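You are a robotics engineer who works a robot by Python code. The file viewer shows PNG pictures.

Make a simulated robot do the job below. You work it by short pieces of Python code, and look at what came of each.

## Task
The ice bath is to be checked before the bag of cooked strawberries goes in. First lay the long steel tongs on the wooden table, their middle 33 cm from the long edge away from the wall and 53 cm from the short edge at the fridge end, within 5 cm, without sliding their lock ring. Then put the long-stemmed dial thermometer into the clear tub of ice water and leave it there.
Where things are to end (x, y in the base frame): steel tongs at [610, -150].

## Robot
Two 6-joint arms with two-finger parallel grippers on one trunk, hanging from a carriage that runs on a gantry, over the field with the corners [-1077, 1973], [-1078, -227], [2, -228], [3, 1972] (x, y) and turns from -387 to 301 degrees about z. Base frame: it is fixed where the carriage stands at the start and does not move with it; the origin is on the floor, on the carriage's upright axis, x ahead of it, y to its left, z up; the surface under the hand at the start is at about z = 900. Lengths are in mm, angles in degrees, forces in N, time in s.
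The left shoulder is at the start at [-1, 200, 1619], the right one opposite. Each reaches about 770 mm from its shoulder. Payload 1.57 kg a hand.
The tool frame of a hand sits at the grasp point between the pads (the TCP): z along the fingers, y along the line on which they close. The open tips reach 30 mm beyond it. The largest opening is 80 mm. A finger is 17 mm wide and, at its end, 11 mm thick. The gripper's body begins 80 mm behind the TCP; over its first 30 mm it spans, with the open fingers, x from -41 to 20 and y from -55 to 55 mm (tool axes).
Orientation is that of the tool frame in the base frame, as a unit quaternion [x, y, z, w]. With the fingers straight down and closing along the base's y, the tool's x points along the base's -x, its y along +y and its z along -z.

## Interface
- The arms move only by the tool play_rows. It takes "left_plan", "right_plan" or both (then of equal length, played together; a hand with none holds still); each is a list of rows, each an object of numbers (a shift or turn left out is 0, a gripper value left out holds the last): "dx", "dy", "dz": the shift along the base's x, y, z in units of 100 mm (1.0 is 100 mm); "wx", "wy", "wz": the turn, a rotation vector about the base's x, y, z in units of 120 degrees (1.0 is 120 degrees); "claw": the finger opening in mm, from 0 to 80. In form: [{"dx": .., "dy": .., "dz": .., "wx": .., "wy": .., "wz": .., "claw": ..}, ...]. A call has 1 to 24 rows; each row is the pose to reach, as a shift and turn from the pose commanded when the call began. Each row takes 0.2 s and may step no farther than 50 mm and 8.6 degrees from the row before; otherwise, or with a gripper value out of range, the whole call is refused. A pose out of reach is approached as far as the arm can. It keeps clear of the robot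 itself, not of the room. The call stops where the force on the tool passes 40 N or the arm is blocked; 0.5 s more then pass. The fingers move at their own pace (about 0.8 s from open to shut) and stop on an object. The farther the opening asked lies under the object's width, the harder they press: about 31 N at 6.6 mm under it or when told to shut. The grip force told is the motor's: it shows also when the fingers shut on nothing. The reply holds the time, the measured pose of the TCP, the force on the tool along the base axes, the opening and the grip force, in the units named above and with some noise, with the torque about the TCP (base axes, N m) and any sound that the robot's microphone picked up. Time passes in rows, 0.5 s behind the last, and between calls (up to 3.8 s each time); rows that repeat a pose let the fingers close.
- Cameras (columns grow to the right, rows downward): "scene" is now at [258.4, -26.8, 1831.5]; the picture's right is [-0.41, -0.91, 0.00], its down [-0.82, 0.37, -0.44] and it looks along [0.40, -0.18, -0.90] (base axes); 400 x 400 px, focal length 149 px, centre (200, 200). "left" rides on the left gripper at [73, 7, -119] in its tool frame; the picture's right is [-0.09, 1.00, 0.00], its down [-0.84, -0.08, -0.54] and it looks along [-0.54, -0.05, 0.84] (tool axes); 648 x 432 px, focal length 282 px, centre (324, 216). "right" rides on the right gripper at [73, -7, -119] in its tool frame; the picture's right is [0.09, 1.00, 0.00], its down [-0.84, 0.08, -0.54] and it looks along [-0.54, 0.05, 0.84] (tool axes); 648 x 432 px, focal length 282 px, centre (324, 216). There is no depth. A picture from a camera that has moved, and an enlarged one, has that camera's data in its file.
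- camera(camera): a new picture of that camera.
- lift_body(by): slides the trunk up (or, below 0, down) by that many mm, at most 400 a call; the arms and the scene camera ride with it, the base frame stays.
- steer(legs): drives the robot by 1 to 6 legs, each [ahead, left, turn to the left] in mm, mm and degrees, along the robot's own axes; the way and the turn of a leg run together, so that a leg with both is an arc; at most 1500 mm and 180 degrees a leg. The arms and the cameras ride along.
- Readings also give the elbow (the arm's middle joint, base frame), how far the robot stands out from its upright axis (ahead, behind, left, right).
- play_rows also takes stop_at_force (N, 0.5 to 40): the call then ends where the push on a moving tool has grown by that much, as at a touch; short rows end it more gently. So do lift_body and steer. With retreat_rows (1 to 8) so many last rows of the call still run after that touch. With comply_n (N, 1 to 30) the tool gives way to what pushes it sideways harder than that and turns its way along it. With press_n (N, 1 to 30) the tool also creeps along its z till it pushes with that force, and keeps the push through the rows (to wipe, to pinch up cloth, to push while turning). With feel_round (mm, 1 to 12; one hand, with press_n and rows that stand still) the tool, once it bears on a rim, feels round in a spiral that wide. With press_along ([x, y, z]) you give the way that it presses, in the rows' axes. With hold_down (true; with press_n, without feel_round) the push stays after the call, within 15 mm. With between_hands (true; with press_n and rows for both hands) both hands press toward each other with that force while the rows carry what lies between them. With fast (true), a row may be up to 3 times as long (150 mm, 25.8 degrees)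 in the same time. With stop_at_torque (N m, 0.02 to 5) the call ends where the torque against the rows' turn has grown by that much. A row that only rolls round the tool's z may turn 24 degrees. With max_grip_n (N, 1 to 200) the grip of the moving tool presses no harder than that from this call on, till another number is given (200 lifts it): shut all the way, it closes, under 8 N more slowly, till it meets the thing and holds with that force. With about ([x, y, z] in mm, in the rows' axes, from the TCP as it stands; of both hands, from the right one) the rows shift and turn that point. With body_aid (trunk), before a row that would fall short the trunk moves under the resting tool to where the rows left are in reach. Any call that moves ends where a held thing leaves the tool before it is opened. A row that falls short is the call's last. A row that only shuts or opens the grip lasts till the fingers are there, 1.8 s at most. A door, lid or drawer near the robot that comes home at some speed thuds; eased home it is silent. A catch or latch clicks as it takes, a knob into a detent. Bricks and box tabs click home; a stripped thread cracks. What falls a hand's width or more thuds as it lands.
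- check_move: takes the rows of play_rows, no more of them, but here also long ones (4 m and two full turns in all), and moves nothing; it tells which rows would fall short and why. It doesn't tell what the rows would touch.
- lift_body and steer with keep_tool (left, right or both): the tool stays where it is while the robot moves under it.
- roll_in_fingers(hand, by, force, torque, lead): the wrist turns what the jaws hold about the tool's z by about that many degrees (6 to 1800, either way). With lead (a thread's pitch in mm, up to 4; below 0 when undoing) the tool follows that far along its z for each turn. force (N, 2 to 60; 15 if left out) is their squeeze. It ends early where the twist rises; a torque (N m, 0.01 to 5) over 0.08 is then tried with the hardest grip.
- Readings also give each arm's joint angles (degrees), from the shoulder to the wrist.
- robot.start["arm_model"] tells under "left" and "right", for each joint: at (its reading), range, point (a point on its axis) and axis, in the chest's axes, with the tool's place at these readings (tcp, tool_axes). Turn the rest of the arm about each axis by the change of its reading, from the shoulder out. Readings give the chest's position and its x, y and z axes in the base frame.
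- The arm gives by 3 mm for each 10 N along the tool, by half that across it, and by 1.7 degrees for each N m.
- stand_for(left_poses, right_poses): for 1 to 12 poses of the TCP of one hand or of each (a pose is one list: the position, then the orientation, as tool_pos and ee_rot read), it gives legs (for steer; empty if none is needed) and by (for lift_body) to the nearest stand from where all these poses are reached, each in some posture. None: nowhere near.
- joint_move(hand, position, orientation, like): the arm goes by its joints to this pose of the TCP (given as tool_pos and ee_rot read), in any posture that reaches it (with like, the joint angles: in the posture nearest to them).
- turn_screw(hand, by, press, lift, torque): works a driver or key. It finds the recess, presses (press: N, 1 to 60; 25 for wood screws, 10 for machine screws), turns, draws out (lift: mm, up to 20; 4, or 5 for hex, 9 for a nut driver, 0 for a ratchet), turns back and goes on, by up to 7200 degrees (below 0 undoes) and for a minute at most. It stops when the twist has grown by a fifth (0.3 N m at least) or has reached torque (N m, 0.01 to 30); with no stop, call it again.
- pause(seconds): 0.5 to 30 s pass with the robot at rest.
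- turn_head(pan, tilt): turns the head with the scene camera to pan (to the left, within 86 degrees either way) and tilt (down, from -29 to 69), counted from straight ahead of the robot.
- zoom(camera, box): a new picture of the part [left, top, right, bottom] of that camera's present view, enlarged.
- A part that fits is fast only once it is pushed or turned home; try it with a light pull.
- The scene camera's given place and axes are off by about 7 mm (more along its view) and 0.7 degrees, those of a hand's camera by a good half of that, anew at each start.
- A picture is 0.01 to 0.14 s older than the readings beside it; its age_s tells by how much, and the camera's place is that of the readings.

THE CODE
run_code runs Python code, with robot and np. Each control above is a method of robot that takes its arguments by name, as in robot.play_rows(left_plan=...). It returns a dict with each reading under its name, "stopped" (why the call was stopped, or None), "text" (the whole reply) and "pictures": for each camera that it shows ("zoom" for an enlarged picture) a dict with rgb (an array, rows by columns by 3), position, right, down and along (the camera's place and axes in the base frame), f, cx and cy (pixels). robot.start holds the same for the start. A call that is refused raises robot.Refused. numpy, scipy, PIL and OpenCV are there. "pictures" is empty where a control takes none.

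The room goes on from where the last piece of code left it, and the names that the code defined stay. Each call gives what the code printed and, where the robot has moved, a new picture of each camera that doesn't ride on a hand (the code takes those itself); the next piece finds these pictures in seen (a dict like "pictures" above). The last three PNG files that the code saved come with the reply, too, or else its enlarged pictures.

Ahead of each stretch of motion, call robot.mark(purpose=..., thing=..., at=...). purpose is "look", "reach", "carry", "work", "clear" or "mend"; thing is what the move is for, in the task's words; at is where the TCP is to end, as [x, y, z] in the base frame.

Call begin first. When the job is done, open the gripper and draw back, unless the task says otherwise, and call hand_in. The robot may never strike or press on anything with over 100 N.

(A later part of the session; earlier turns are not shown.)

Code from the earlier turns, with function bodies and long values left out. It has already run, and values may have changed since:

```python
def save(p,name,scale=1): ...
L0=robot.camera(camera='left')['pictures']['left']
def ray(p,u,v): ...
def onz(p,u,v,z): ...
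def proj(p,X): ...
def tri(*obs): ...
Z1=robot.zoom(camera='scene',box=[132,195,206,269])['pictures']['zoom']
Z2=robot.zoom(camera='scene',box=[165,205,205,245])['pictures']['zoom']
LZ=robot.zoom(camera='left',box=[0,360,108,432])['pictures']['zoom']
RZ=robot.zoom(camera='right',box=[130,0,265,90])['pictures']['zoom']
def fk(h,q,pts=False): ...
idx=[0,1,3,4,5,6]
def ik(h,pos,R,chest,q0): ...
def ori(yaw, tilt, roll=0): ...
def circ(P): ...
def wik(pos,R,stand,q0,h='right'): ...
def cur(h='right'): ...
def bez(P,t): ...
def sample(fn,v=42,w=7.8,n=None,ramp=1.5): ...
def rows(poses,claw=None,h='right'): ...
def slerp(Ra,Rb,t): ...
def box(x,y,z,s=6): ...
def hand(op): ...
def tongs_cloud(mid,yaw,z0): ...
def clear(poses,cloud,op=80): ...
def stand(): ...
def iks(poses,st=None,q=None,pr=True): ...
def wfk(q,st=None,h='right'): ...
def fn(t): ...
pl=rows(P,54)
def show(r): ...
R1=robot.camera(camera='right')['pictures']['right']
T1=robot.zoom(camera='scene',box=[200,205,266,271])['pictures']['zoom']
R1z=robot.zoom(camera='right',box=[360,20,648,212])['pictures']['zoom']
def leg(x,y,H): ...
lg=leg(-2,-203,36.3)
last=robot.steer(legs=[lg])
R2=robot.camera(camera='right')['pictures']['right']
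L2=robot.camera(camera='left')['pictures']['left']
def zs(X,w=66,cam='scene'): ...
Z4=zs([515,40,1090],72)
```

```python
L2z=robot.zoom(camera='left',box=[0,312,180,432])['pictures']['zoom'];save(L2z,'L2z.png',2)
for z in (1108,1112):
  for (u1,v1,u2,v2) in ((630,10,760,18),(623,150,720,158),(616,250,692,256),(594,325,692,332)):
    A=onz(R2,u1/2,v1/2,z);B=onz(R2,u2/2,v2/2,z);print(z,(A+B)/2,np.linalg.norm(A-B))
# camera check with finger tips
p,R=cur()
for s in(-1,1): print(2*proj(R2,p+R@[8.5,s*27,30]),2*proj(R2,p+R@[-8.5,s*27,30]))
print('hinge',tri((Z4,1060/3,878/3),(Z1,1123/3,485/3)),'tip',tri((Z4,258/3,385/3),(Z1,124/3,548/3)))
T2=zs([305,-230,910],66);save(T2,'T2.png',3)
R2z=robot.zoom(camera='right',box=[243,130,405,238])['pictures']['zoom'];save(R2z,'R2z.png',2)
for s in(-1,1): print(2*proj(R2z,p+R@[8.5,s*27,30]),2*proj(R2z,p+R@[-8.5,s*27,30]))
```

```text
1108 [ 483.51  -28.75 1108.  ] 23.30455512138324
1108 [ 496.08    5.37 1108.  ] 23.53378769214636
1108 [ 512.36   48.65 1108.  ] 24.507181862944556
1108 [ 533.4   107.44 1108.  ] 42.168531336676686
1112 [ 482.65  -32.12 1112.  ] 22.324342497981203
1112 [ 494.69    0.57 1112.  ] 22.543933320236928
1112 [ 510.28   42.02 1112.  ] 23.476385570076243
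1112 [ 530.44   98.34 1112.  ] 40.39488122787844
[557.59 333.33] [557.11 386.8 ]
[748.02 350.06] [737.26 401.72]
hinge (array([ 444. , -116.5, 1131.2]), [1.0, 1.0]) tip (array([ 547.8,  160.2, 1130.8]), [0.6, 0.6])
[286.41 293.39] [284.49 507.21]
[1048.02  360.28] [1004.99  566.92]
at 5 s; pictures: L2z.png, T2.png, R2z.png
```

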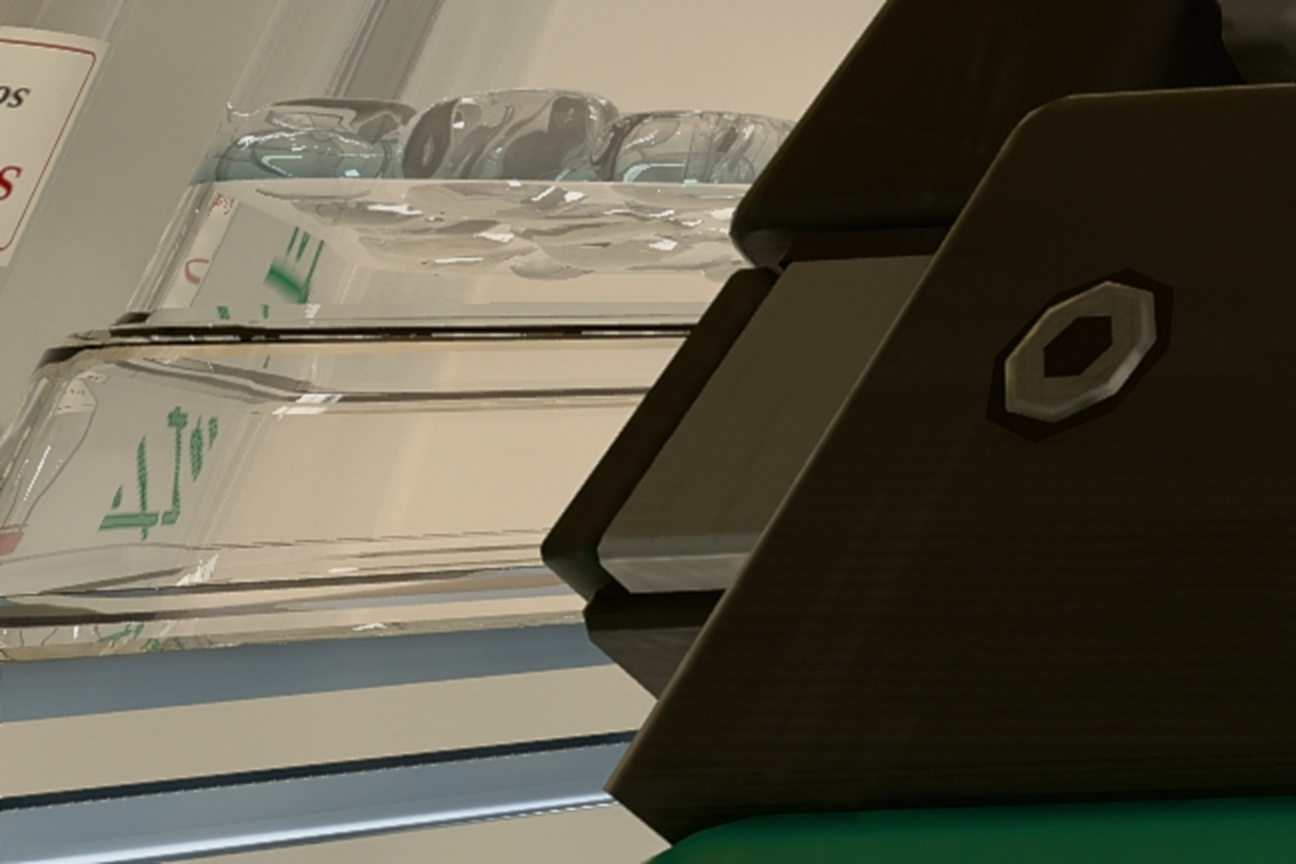

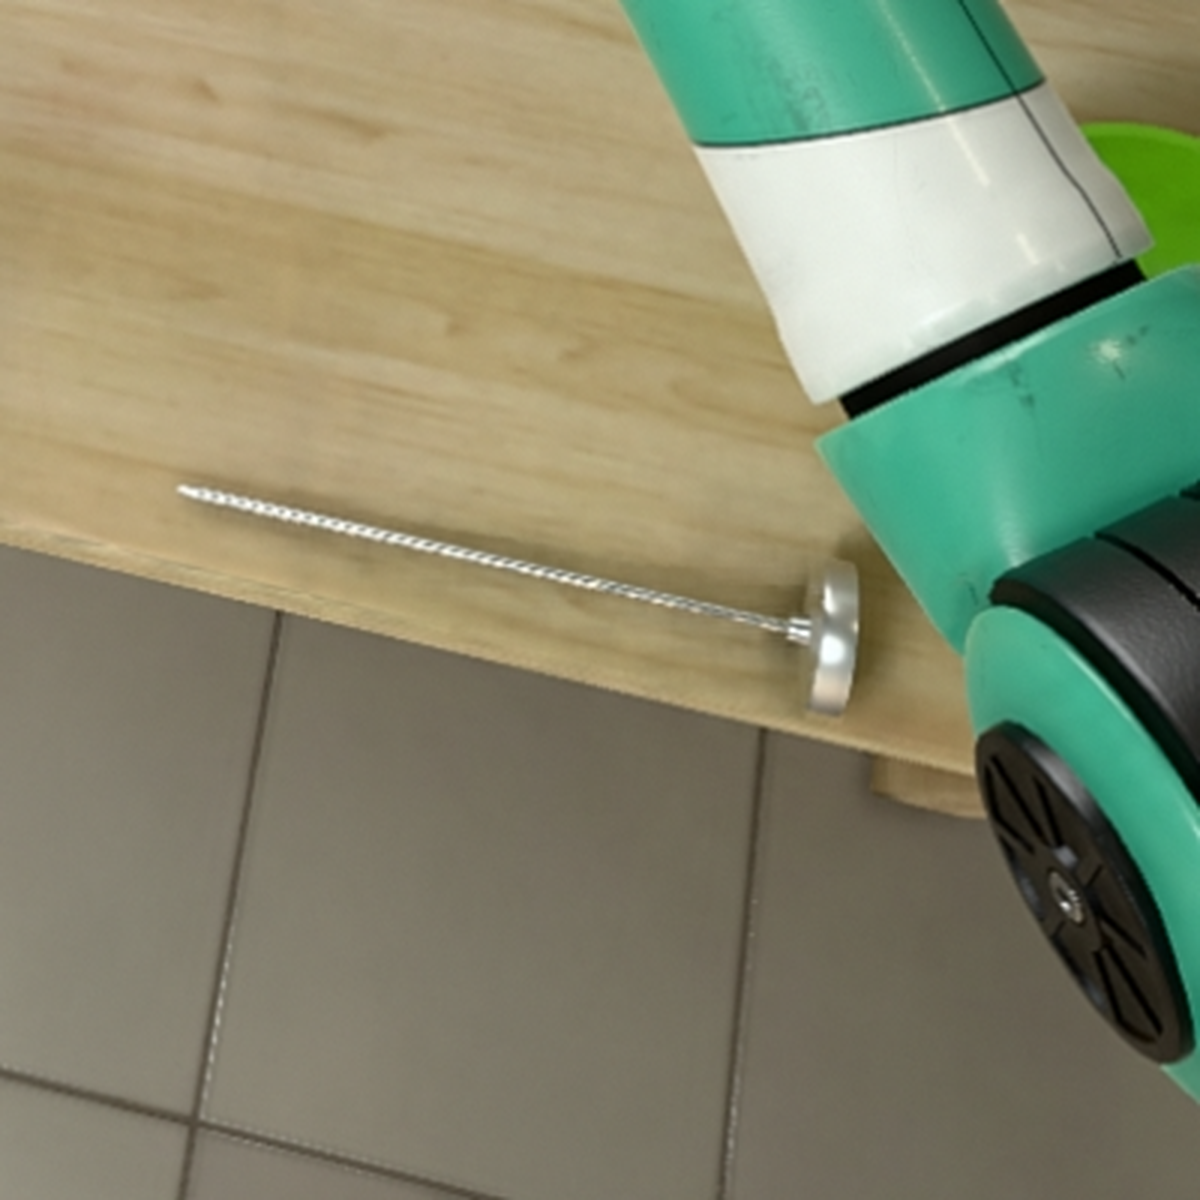

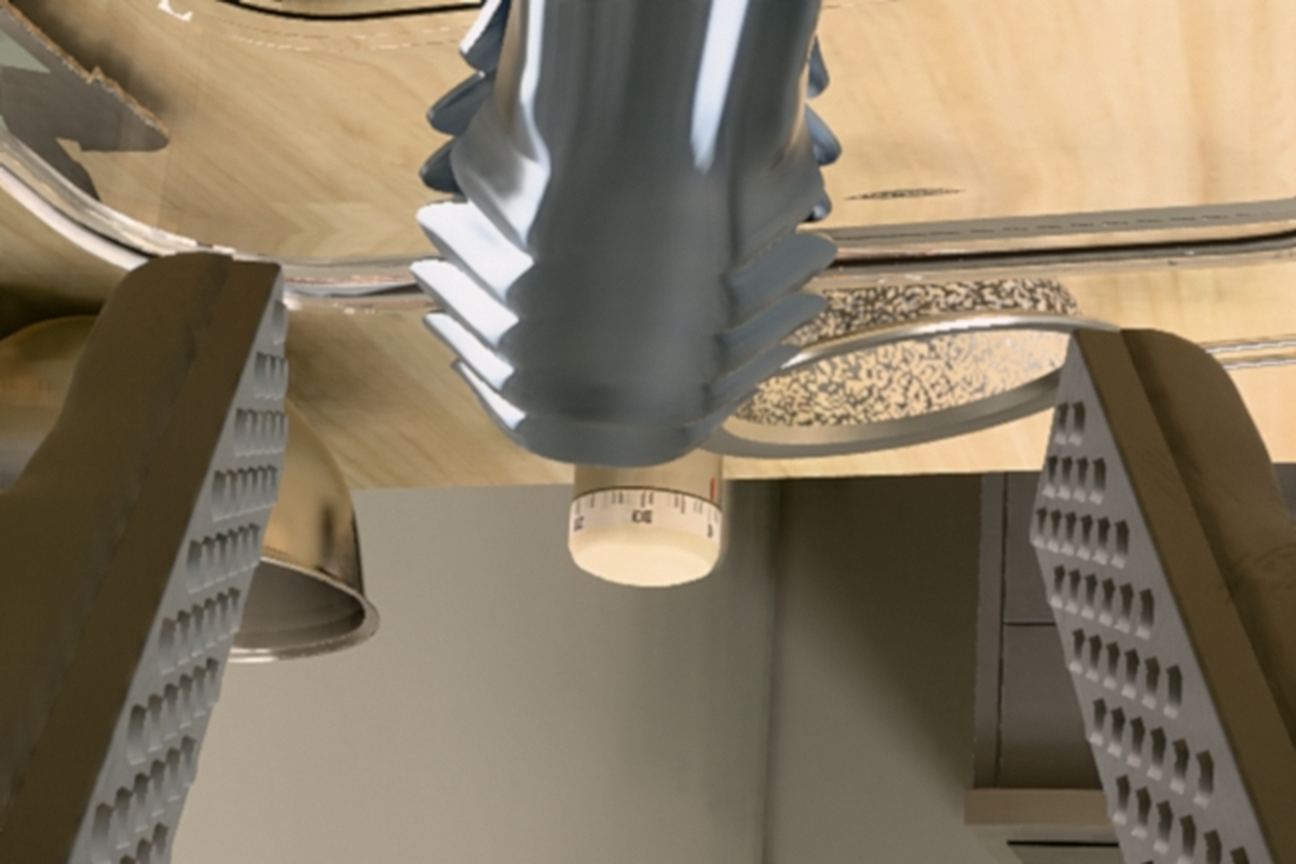

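```python
def onplane(p,u,v,X,n):
    o,d=ray(p,u,v);n=np.array(n,float);return o+d*((np.array(X)-o)@n)/(d@n)
ax=np.array([np.cos(np.radians(69.7)),np.sin(np.radians(69.7)),0]);nn=np.array([ax[1],-ax[0],0])
C=np.array([496,5.4,0]);near=C-nn*12
for n,(u,v) in dict(lowtop0=(5,720),lowtop1=(300,695),lowtop2=(600,665),up0=(5,810),up1=(300,778),up2=(620,742),top1=(300,843),top2=(600,805)).items():
    X=onplane(L2z,u/2,v/2,near,nn);print(n,X,round((X-C)@ax))
for n,(u,v) in dict(bot=(900,520),bot2=(700,525),lowtop=(1000,630),up=(1000,797),lowtopring=(350,692),upring=(300,828)).items():
    X=onplane(LZ,u/2,v/2,near,nn);print(n,X,round((X-C)@ax))
print('rim',onplane(L2z,400/2,635/2,[438,0,0],[1,0,0]),'water',onplane(L2z,500/2,180/2,[452,0,0],[1,0,0]),'step',onplane(L2z,500/2,333/2,[448,0,0],[1,0,0]))
print('rim LZ',onplane(LZ,900/2,520/2,[440,0,0],[1,0,0]))
print('table edge L2',onplane(L2,200/2,293/2,[280,0,0],[1,0,0]),onplane(L2,700/2,445/2,[280,0,0],[1,0,0]),'L0',onplane(L0,600/2,38/2,[280,0,0],[1,0,0]))
print('dial',onz(T2,842/3,562/3,923),onz(T2,825/3,714/3,923),onz(T2,178/3,489/3,902),onz(T2,788/3,627/3,922))
print('tip top',tri((R1z,730/2,850/2),(R2z,615/2,466/2)))
print('scallop',tri((R1z,586/2,757/2),(R2z,416/2,213/2)),tri((R1z,827/2,748/2),(R2z,837/2,250/2)))
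```

```text
lowtop0 [ 477.99   -8.7  1091.62] -19
lowtop1 [ 488.43   19.53 1092.03] 11
lowtop2 [ 500.79   52.95 1091.91] 46
up0 [ 479.25   -5.29 1101.91] -16
up1 [ 489.6    22.68 1102.26] 14
up2 [ 502.79   58.34 1102.53] 52
top1 [ 490.5    25.11 1110.14] 17
top2 [ 502.72   58.16 1110.51] 52
bot [ 469.68  -31.16 1084.75] -43
bot2 [ 465.52  -42.41 1084.25] -55
lowtop [ 472.53  -23.47 1091.82] -35
up [ 473.58  -20.63 1101.65] -32
lowtopring [ 459.65  -58.27 1092.61] -72
upring [ 459.67  -58.23 1100.08] -72
rim [ 438.     34.3  1083.76] water [ 452.     26.09 1027.08] step [ 448.     32.69 1047.67]
rim LZ [ 440.     -5.21 1083.08]
table edge L2 [280.    24.3  897.95] [280.   283.73 907.95] L0 [280.   193.13 905.76]
dial [ 331.76 -300.83  923.  ] [ 287.51 -299.75  923.  ] [309.28 -95.42 902.  ] [ 309.52 -286.54  922.  ]
tip top (array([ 547.8,  162.2, 1111. ]), [3.2, 3.2])
scallop (array([ 560.9,  117.5, 1094.4]), [2.1, 2.1]) (array([ 512. ,  118.2, 1102.1]), [1.0, 1.0])
at 5 s; pictures: none, as the robot has not moved
```

```python
p0,Rr0=cur();G=np.array([497.8,10.1,1113]);RG=ori(69.7,40)
P=sample(lambda t:(p0+(G-p0)*t,slerp(Rr0,RG,t)),v=22)
pl=rows(P+[P[-1]],[54,50,46]+[42]*(len(P)-3)+[0])
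ck=robot.check_move(right_plan=pl)['text'];print(ck,len(pl))
if 'every row' in ck:
    robot.mark(purpose='reach',thing='steel tongs',at=G.tolist())
    last=robot.play_rows(right_plan=pl);print(last['text'])
    R3=robot.camera(camera='right')['pictures']['right'];save(R3,'R3.png',2)
    L3z=robot.zoom(camera='left',box=[0,312,180,432])['pictures']['zoom'];save(L3z,'L3z.png',2)
```

```text
every row is in reach 6
clock: 6.8
left_tool_pos: [132.7, 149.4, 1000.3]
left_ee_rot: [-0.306, 0.919, 0.078, 0.235]
left_force: [0.3, 0.1, -0.8]
left_moment: [-0.02, 0.01, 0.0]
left_opening: 80.1
left_grasp_force: 0.0
left_joint angles: [0.0, -5.0, 0.0, 73.7, -0.1, -40.1, 0.1]
left_elbow: [-116.4, -38.3, 1315.9]
right_tool_pos: [497.7, 10.3, 1114.4]
right_ee_rot: [-0.538, 0.77, 0.197, 0.28]
right_force: [0.2, -0.4, 0.7]
right_moment: [0.05, 0.0, 0.01]
right_opening: 25.0
right_grasp_force: 30.8
right_joint angles: [1.4, 32.7, 0.0, 41.6, 31.8, -44.2, -51.6]
right_elbow: [274.6, -254.2, 1384.4]
right joints allow a turn about the tool's z of: [220.0, -120.0]
trunk travel left (down, up): [-618.0, 18.0]
robot x, y, heading: [-7.5, -205.0, 37.0]
stands out: [564.0, 94.0, 263.0, 265.0]
chest position: [-4.1, -203.5, 1618.2]
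chest axes: [[0.7997, 0.6004, 0.0], [-0.6004, 0.7997, 0.0], [0.0, 0.0, 1.0]]
head pan, tilt: [-24.2, 64.0]
at 7 s; pictures: scene, R3.png, L3z.png
```

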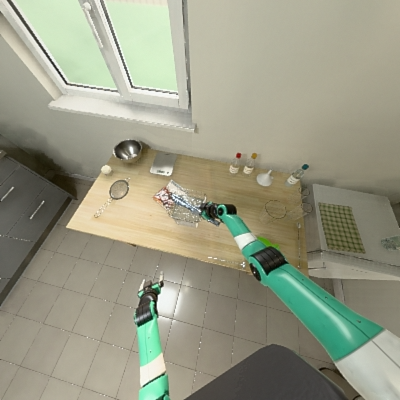

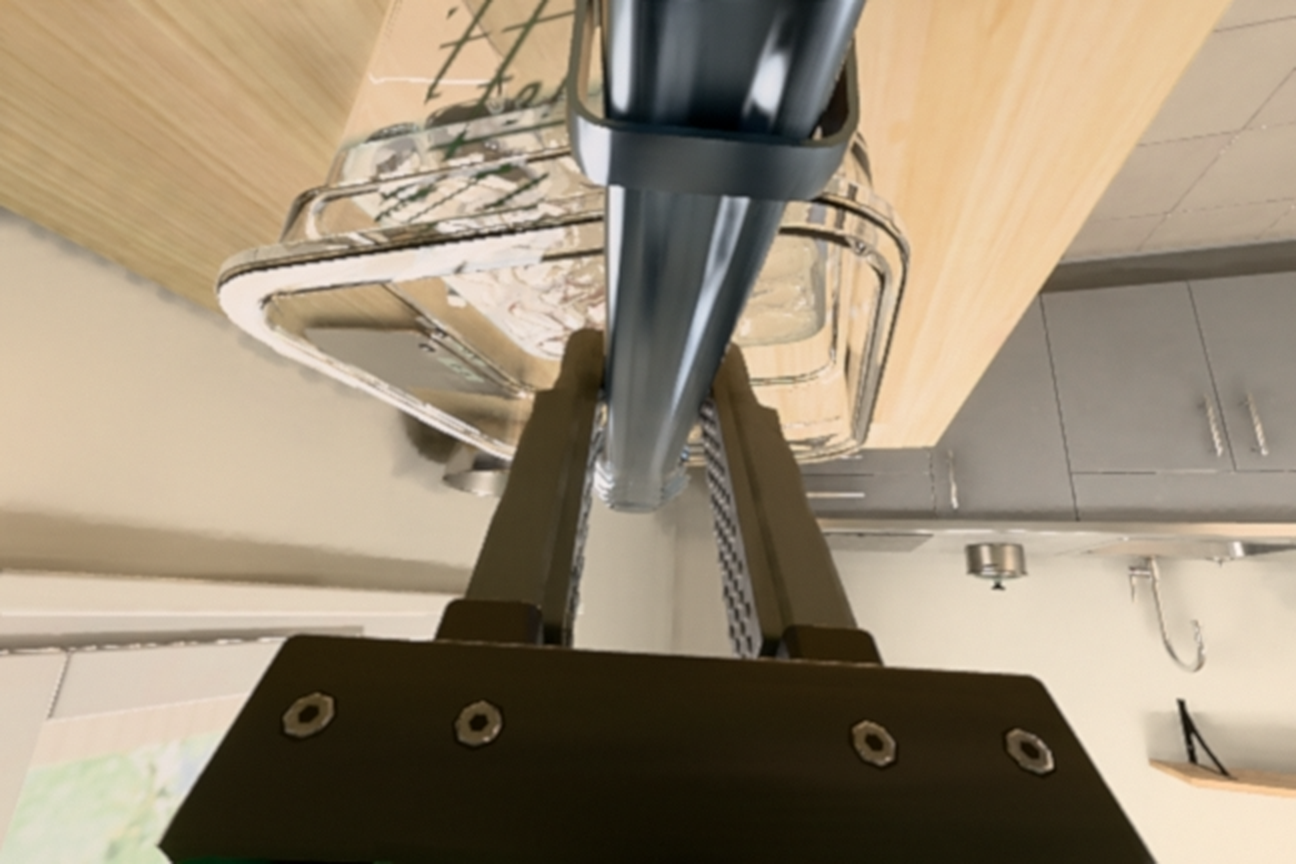

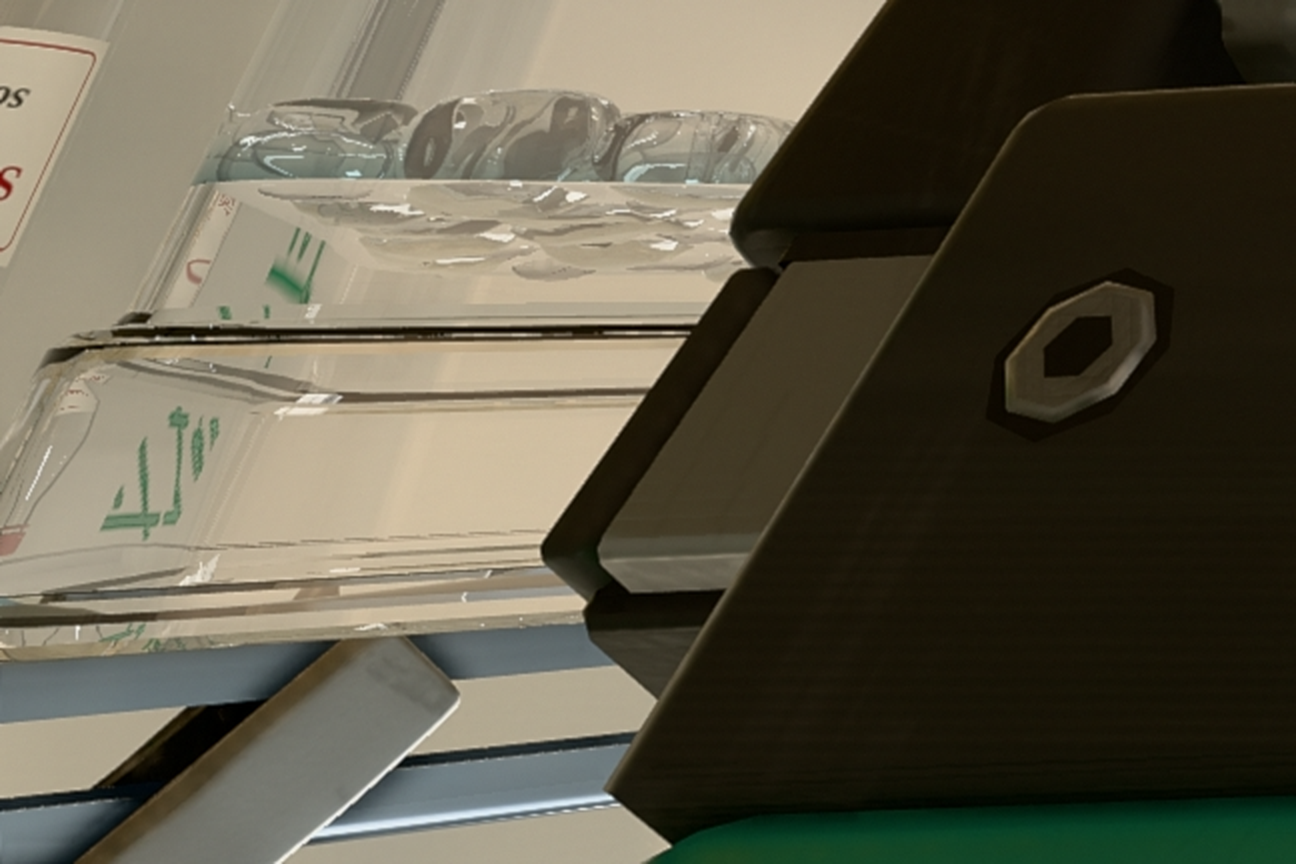

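```python
p0,Rr0=cur();YP=42
dirP=np.array([np.cos(np.radians(YP)),np.sin(np.radians(YP)),0])
E=np.array([610,-150,1140.])-12*dirP
ss=lambda t:np.clip(t,0,1)**2*(3-2*np.clip(t,0,1))
P=sample(lambda t:(bez([p0,p0+[0,0,50],[520,-15,1150],E],t),slerp(Rr0,ori(YP,40),t**2.5)),v=34,ramp=2)
iks(P)
pl=rows(P)
ck=robot.check_move(right_plan=pl)['text'];print(ck,len(pl))
st=list(stand());st[3]-=183
iks([(E*[1,1,0]+[0,0,z],ori(YP,40)) for z in (957,930,922)],st)
if 'every row' in ck:
    robot.mark(purpose='carry',thing='steel tongs',at=[float(E[0]),float(E[1]),931])
    last=robot.play_rows(right_plan=pl);print(last['text'])
    R4=robot.camera(camera='right')['pictures']['right'];save(R4,'R4.png',2)
    Z5=zs([580,-100,1050],110);save(Z5,'Z5.png',3)
```

```text
[ 498.   10. 1122.] [  1.  33.  43.  31. -46. -50.] 0.0
[ 504.    2. 1143.] [  3.  31.  53.  27. -52. -45.] 0.0
[ 521.  -23. 1150.] [  5.  29.  58.  26. -54. -42.] 0.0
[ 538.  -50. 1149.] [  9.  28.  60.  24. -54. -40.] 0.0
[ 554.  -76. 1147.] [ 12.  27.  61.  24. -54. -38.] 0.0
[ 570. -104. 1144.] [ 15.  26.  61.  23. -53. -37.] 0.0
[ 586. -131. 1142.] [ 18.  26.  60.  22. -52. -35.] 0.0
[ 597. -151. 1140.] [ 20.  27.  59.  21. -51. -34.] 0.0
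[ 601. -158. 1140.] [ 21.  27.  59.  21. -51. -34.] 0.0
every row is in reach 9
[ 601. -158.  957.] [ 21.  27.  59.  21. -51. -34.] 0.0
[ 601. -158.  930.] [ 21.  29.  48.  24. -43. -39.] 0.0
[ 601. -158.  922.] [ 21.  30.  44.  26. -40. -40.] 0.0
clock: 9.2
left_tool_pos: [132.6, 149.3, 1000.3]
left_ee_rot: [-0.306, 0.919, 0.078, 0.235]
left_force: [0.2, -0.1, -0.3]
left_moment: [-0.02, -0.01, -0.02]
left_opening: 80.1
left_grasp_force: 0.2
left_joint angles: [0.0, -5.0, 0.0, 73.7, -0.1, -40.1, 0.1]
left_elbow: [-116.4, -38.3, 1315.9]
right_tool_pos: [601.4, -158.9, 1138.3]
right_ee_rot: [-0.336, 0.878, 0.124, 0.318]
right_force: [0.2, -0.4, -2.1]
right_moment: [-0.01, 0.01, 0.04]
right_opening: 25.0
right_grasp_force: 31.4
right_joint angles: [20.9, 25.7, 0.0, 60.3, 21.2, -51.1, -34.1]
right_elbow: [270.4, -318.6, 1363.5]
right joints allow a turn about the tool's z of: [200.0, -130.0]
trunk travel left (down, up): [-618.0, 18.0]
robot x, y, heading: [-7.5, -205.0, 37.0]
stands out: [538.0, 94.0, 263.0, 389.0]
chest position: [-4.1, -203.5, 1618.2]
chest axes: [[0.7997, 0.6004, -0.0001], [-0.6004, 0.7997, 0.0], [0.0001, 0.0, 1.0]]
head pan, tilt: [-24.2, 64.0]
at 9 s; pictures: scene, R4.png, Z5.png
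```

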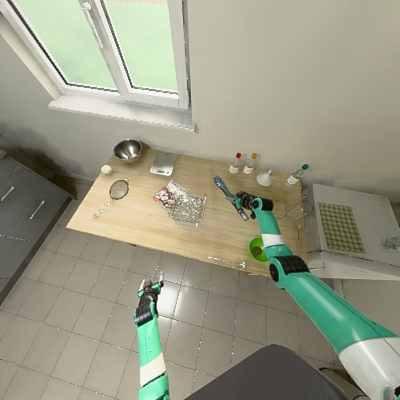

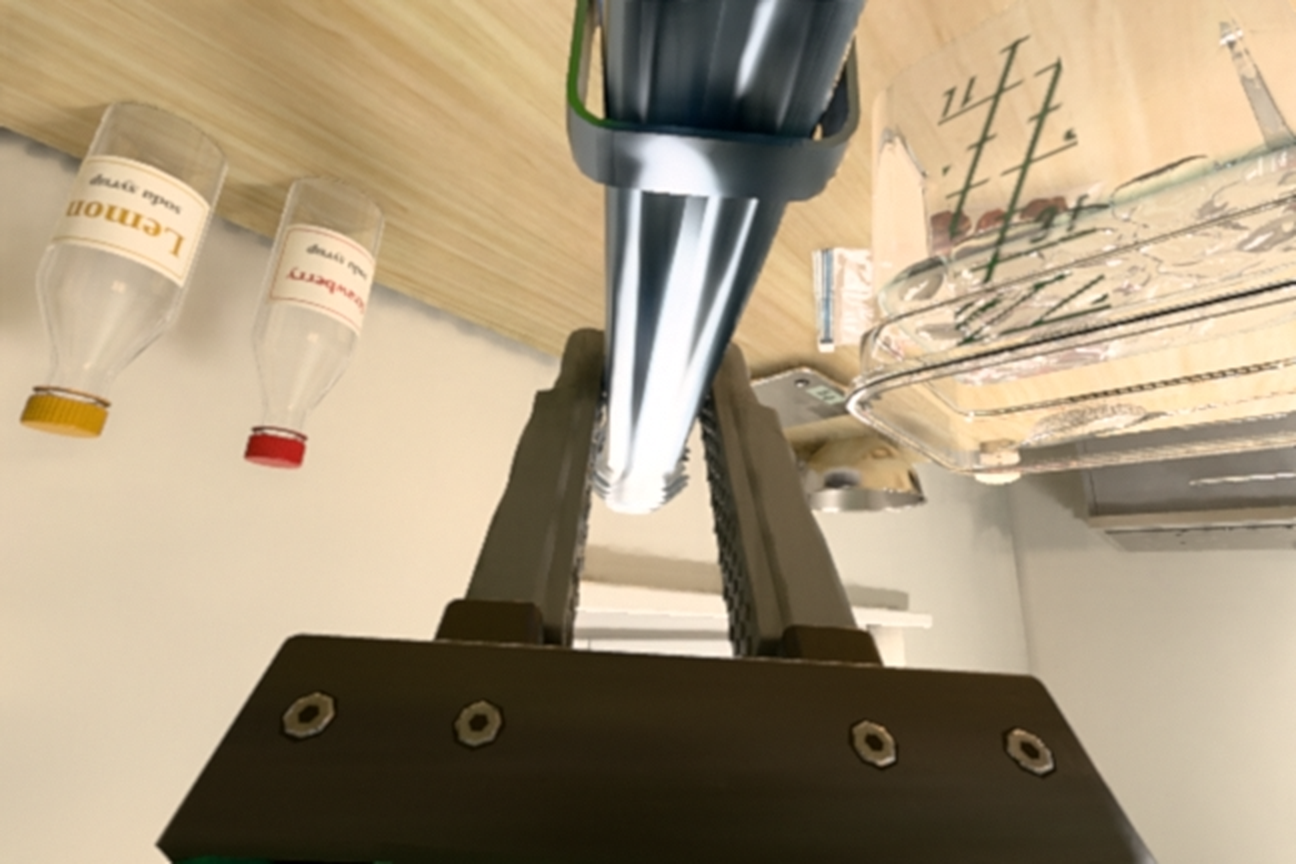

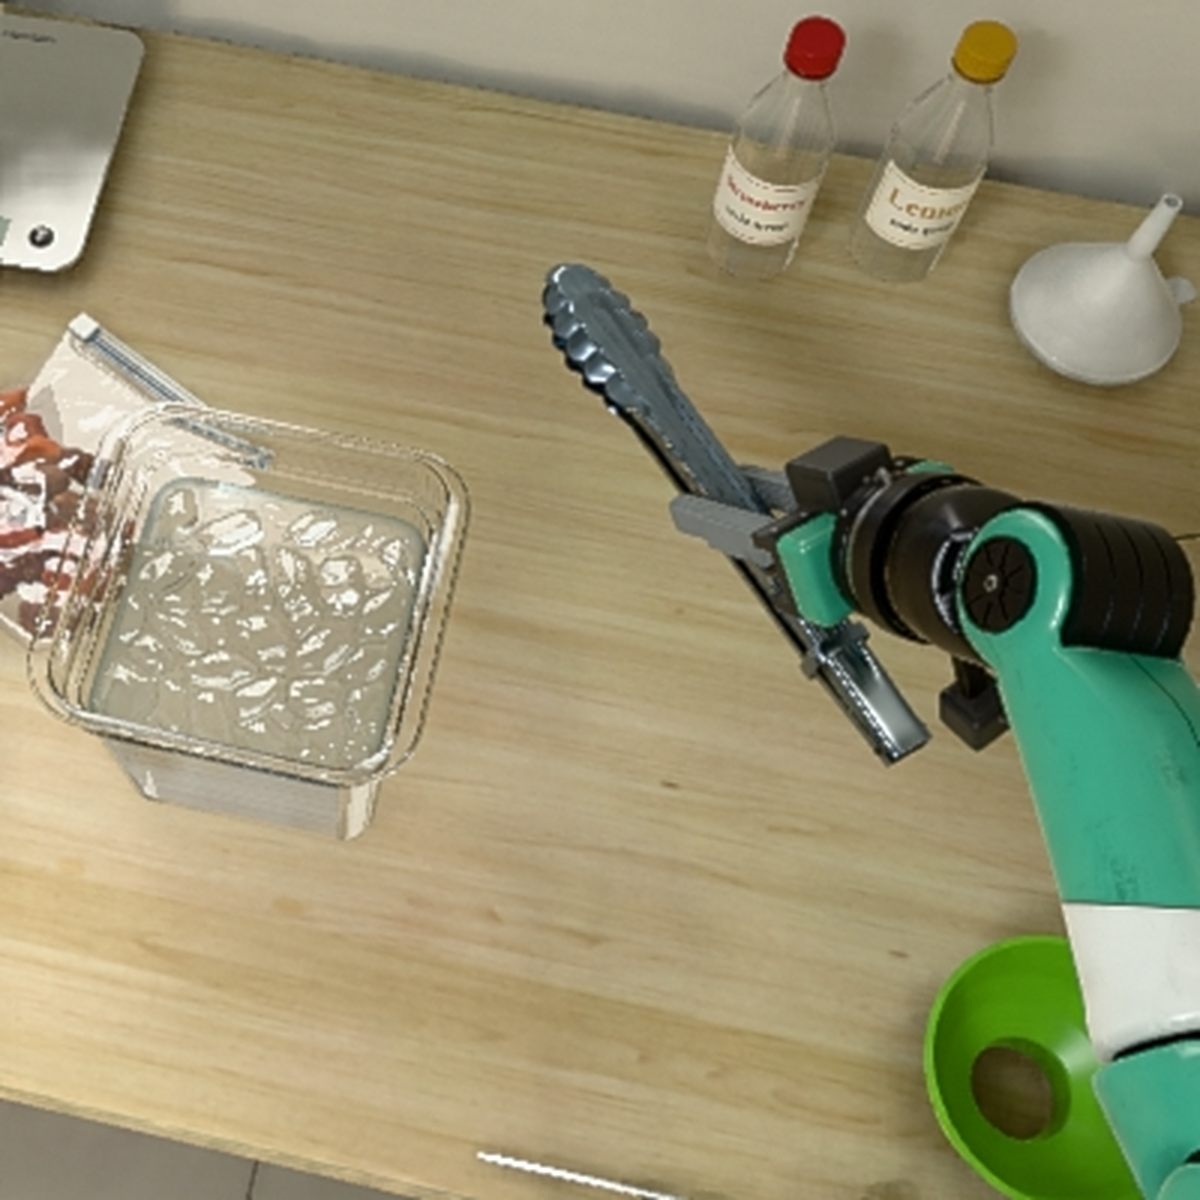

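```python
TubZ=zs([532,72,1050],60)
last=robot.lift_body(by=-193);show(last)
if last['stopped'] is None:
    p0,Rr0=cur();Gp=np.array([E[0],E[1],926.])
    P=[(p0+(Gp-p0)*t,slerp(Rr0,ori(YP,40),min(1,2*t))) for t in np.linspace(0,1,6)[1:]]
    last=robot.play_rows(right_plan=rows(P),stop_at_force=3.5);print(last['text'])
    R5=robot.camera(camera='right')['pictures']['right'];save(R5,'R5.png',2)
    Z6=zs([610,-150,910],80);save(Z6,'Z6.png',3)
save(TubZ,'TubZ.png',3)
```

```text
{'stopped': None, 'clock': 12.2, 'left_tool_pos': [133.0, 148.8, 807.4], 'right_tool_pos': [600.0, -158.7, 946.0], 'right_ee_rot': [-0.337, 0.878, 0.124, 0.318], 'right_force': [0.7, 0.3, -1.2], 'right_moment': [-0.02, 0.01, 0.01], 'right_opening': 25.0, 'right_grasp_force': 31.4, 'right_joint angles': [20.9, 25.6, 0.0, 60.5, 21.2, -51.2, -34.1], 'right_elbow': [267.6, -319.1, 1166.1], 'robot x, y, heading': [-7.5, -205.0, 37.0], 'chest position': [-5.0, -203.1, 1425.3]}
clock: 14.1
left_tool_pos: [133.2, 148.8, 807.1]
left_ee_rot: [-0.306, 0.919, 0.078, 0.235]
left_force: [0.2, -0.4, -0.5]
left_moment: [0.03, -0.02, -0.02]
left_opening: 80.1
left_grasp_force: 0.1
left_joint angles: [0.0, -5.0, 0.0, 73.8, 0.0, -40.1, 0.0]
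left_elbow: [-117.0, -39.7, 1120.8]
right_tool_pos: [602.3, -158.3, 928.6]
right_ee_rot: [-0.339, 0.876, 0.119, 0.321]
right_force: [0.5, -1.0, -0.5]
right_moment: [0.04, 0.03, -0.01]
right_opening: 25.0
right_grasp_force: 30.5
right_joint angles: [20.7, 27.0, 0.0, 53.9, 22.4, -45.9, -36.6]
right_elbow: [275.4, -315.6, 1171.5]
right joints allow a turn about the tool's z of: [210.0, -130.0]
trunk travel left (down, up): [-425.0, 211.0]
robot x, y, heading: [-7.5, -205.0, 37.0]
stands out: [540.0, 94.0, 263.0, 389.0]
chest position: [-4.9, -203.1, 1425.2]
chest axes: [[0.7997, 0.6004, -0.0001], [-0.6004, 0.7997, 0.0], [0.0, 0.0, 1.0]]
head pan, tilt: [-24.2, 64.0]
stopped in row 5 (right hand): the force on the tool changed by as much as was asked; the commanded pose now lies on the row's line, as far along as the tool got
at 14 s; pictures: scene, R5.png, Z6.png, TubZ.png
```

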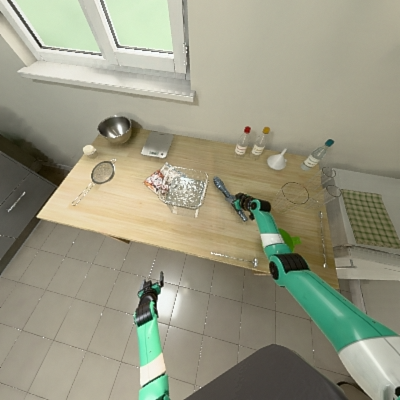

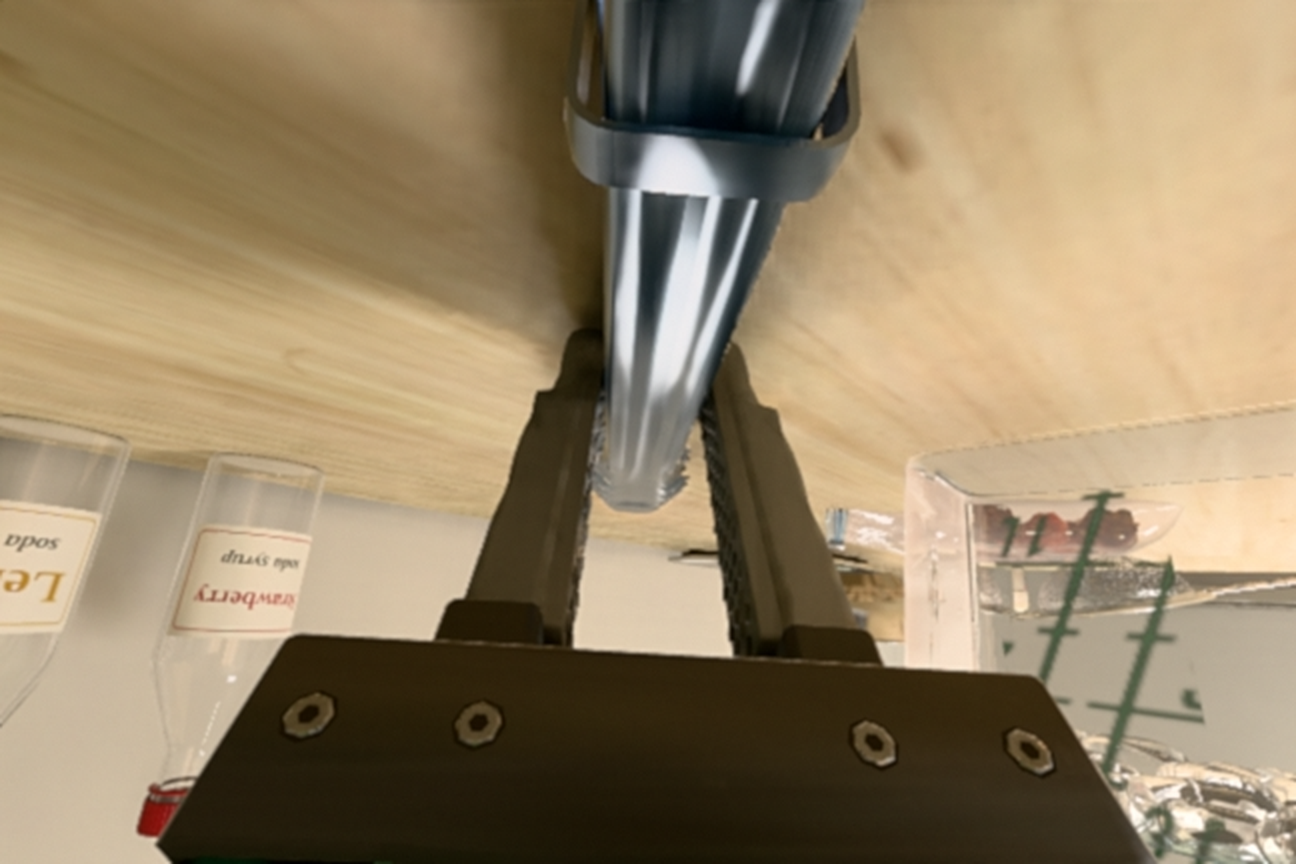

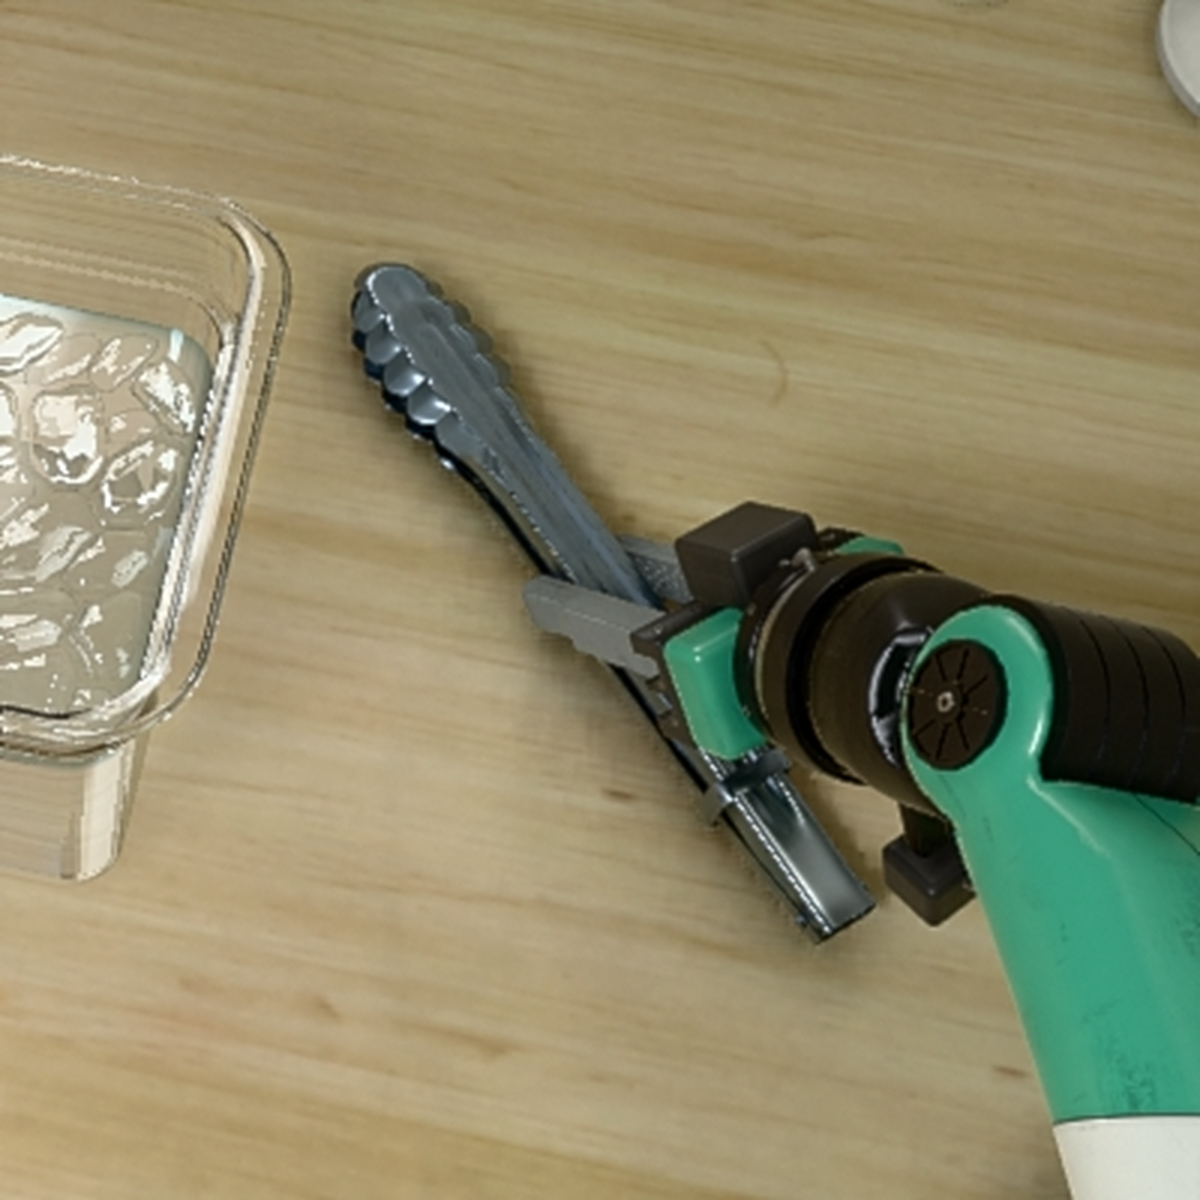

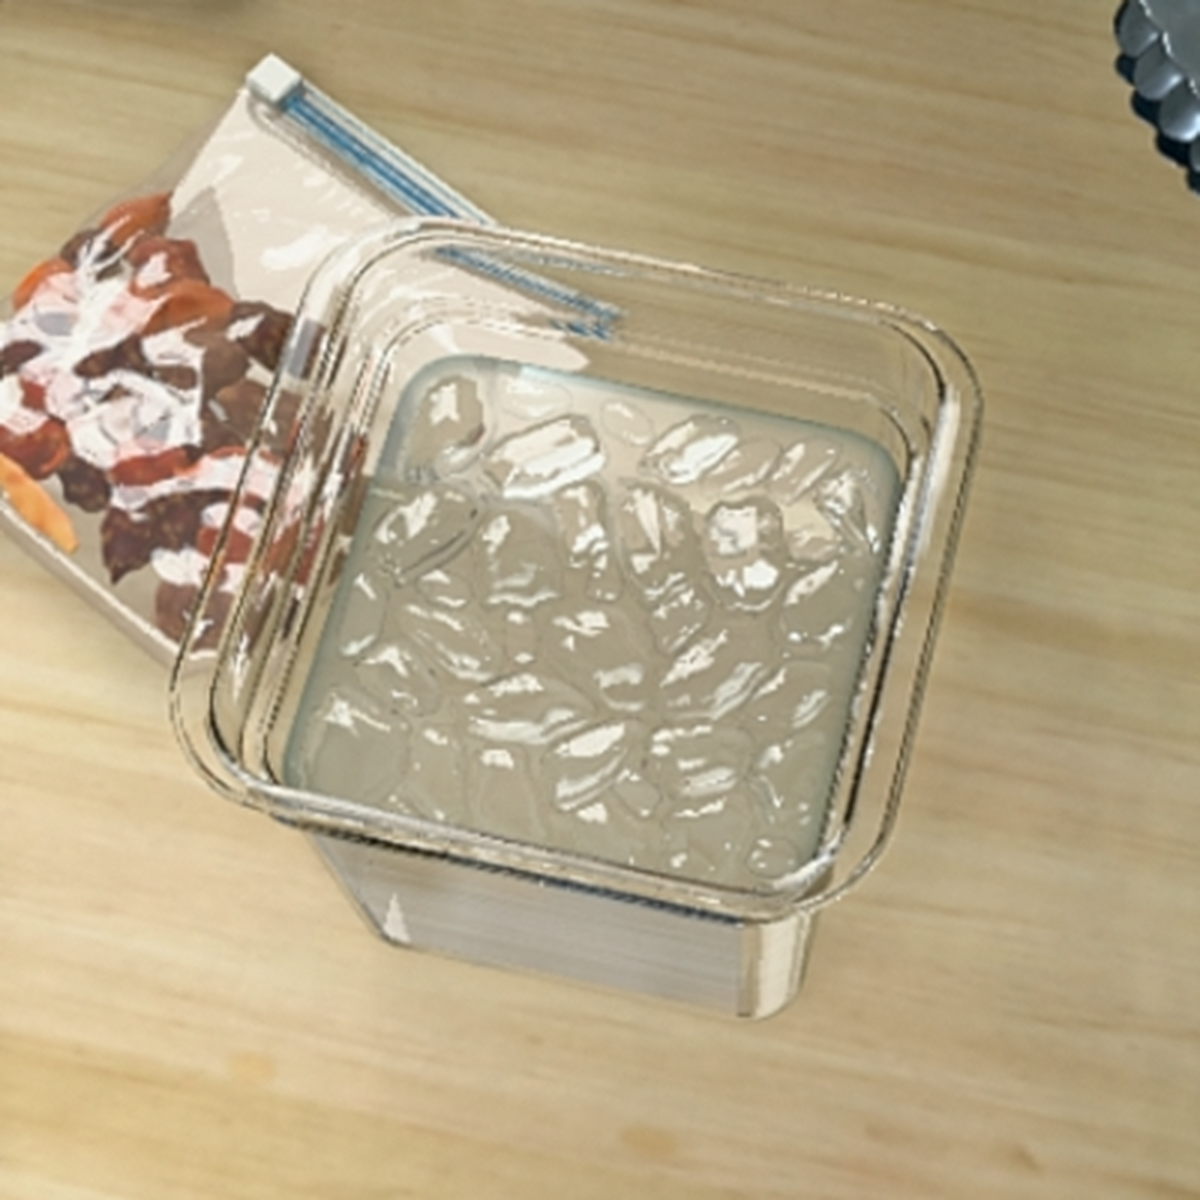

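```python
for n,(u,v) in dict(b1=(500,240),b2=(850,308),r1=(935,440),r2=(855,790),f1=(330,812),f2=(730,892),l1=(222,670),l2=(325,330),cNR=(815,874),cNL=(228,768),cFR=(925,345),cFL=(365,258)).items():
    print(n,onz(TubZ,u/3,v/3,1084))
for n,(u,v) in dict(cFR=(277,90),b1=(400,228),r1=(450,28),f1=(902,40),f2=(880,220),cNL=(858,298),l1=(760,322)).items(): print('R2',n,onz(R2,u/2,(v+4)/2,1084))
def margin(q): return min(q[3]-18,q[5]+55,(172-abs(q[6]))/2,(107-abs(q[0]))/2,(164-abs(q[4]))/2,(147-q[3])/2)
D0=np.array([305,-301,922.]);sw=np.array([-.005,1,-.1]);sw/=np.linalg.norm(sw)
for al in (15,25,35):
  for ro in (0,-10,-18):
    R=ori(90,al,ro);o=[]
    for cz in (1560,1590,1619):
      for dz in (0,45):
        q,e=wik(D0-R[:,2]*20+[0,0,dz],R,(-7.5,-205,37,cz),[40,10,0,50,20,-40,-70]);o.append(f'{cz}+{dz}: el{q[3]:.0f} j5 {q[5]:.0f} e{e:.0f}')
    print(al,ro,q[idx].round(0),' | '.join(o))
T3=zs([305,-230,910],80);save(T3,'T3.png',3)
```

```text
b1 [ 621.82  122.54 1084.  ]
b2 [ 622.2    18.63 1084.  ]
r1 [ 586.24  -13.85 1084.  ]
r2 [ 480.22  -14.53 1084.  ]
f1 [ 443.71  119.48 1084.  ]
f2 [ 445.62   11.18 1084.  ]
l1 [ 475.99  159.78 1084.  ]
l2 [ 582.22  163.32 1084.  ]
cNR [ 455.27   -9.37 1084.  ]
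cNL [ 449.55  149.56 1084.  ]
cFR [ 615.17   -4.84 1084.  ]
cFL [ 607.44  158.99 1084.  ]
R2 cFR [ 606.93  -10.87 1084.  ]
R2 b1 [ 620.75   56.15 1084.  ]
R2 r1 [ 546.6   -16.92 1084.  ]
R2 f1 [ 443.58    9.25 1084.  ]
R2 f2 [ 440.77   82.99 1084.  ]
R2 cNL [ 443.75  145.1  1084.  ]
R2 l1 [ 489.65  166.6  1084.  ]
15 0 [ 32. -13.  77.  16. -55. -93.] 1560+0: el82 j5 -55 e44 | 1560+45: el97 j5 -55 e65 | 1590+0: el71 j5 -55 e27 | 1590+45: el87 j5 -55 e51 | 1619+0: el59 j5 -55 e7 | 1619+45: el77 j5 -55 e36
15 -10 [ 35. -17.  84.  17. -55. -97.] 1560+0: el88 j5 -55 e15 | 1560+45: el101 j5 -55 e35 | 1590+0: el78 j5 -55 e0 | 1590+45: el92 j5 -55 e22 | 1619+0: el66 j5 -47 e0 | 1619+45: el84 j5 -55 e8
15 -18 [  36.  -21.   85.   20.  -48. -102.] 1560+0: el90 j5 -51 e0 | 1560+45: el103 j5 -55 e11 | 1590+0: el79 j5 -44 e0 | 1590+45: el95 j5 -54 e0 | 1619+0: el67 j5 -37 e0 | 1619+45: el85 j5 -48 e0
25 0 [  41.  -12.   71.   27.  -55. -107.] 1560+0: el78 j5 -55 e50 | 1560+45: el94 j5 -55 e70 | 1590+0: el63 j5 -55 e33 | 1590+45: el84 j5 -55 e57 | 1619+0: el46 j5 -55 e12 | 1619+45: el71 j5 -55 e43
25 -10 [  46.  -16.   77.   30.  -55. -116.] 1560+0: el83 j5 -55 e26 | 1560+45: el97 j5 -55 e44 | 1590+0: el71 j5 -55 e12 | 1590+45: el88 j5 -55 e33 | 1619+0: el58 j5 -53 e0 | 1619+45: el77 j5 -55 e20
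25 -18 [  52.  -18.   79.   35.  -55. -128.] 1560+0: el84 j5 -55 e10 | 1560+45: el99 j5 -55 e25 | 1590+0: el72 j5 -54 e0 | 1590+45: el89 j5 -55 e15 | 1619+0: el59 j5 -47 e0 | 1619+45: el79 j5 -55 e4
35 0 [  49.   -6.   58.   38.  -55. -122.] 1560+0: el70 j5 -55 e62 | 1560+45: el90 j5 -55 e81 | 1590+0: el8 j5 -55 e24 | 1590+45: el78 j5 -55 e69 | 1619+0: el17 j5 -55 e3 | 1619+45: el58 j5 -55 e54
35 -10 [  52.  -12.   67.   40.  -55. -130.] 1560+0: el75 j5 -55 e44 | 1560+45: el92 j5 -55 e60 | 1590+0: el57 j5 -55 e30 | 1590+45: el81 j5 -55 e50 | 1619+0: el32 j5 -55 e6 | 1619+45: el67 j5 -55 e38
35 -18 [  57.  -14.   69.   45.  -55. -141.] 1560+0: el76 j5 -55 e32 | 1560+45: el93 j5 -55 e46 | 1590+0: el60 j5 -55 e20 | 1590+45: el82 j5 -55 e37 | 1619+0: el40 j5 -55 e2 | 1619+45: el69 j5 -55 e27
at 14 s; pictures: T3.png
```

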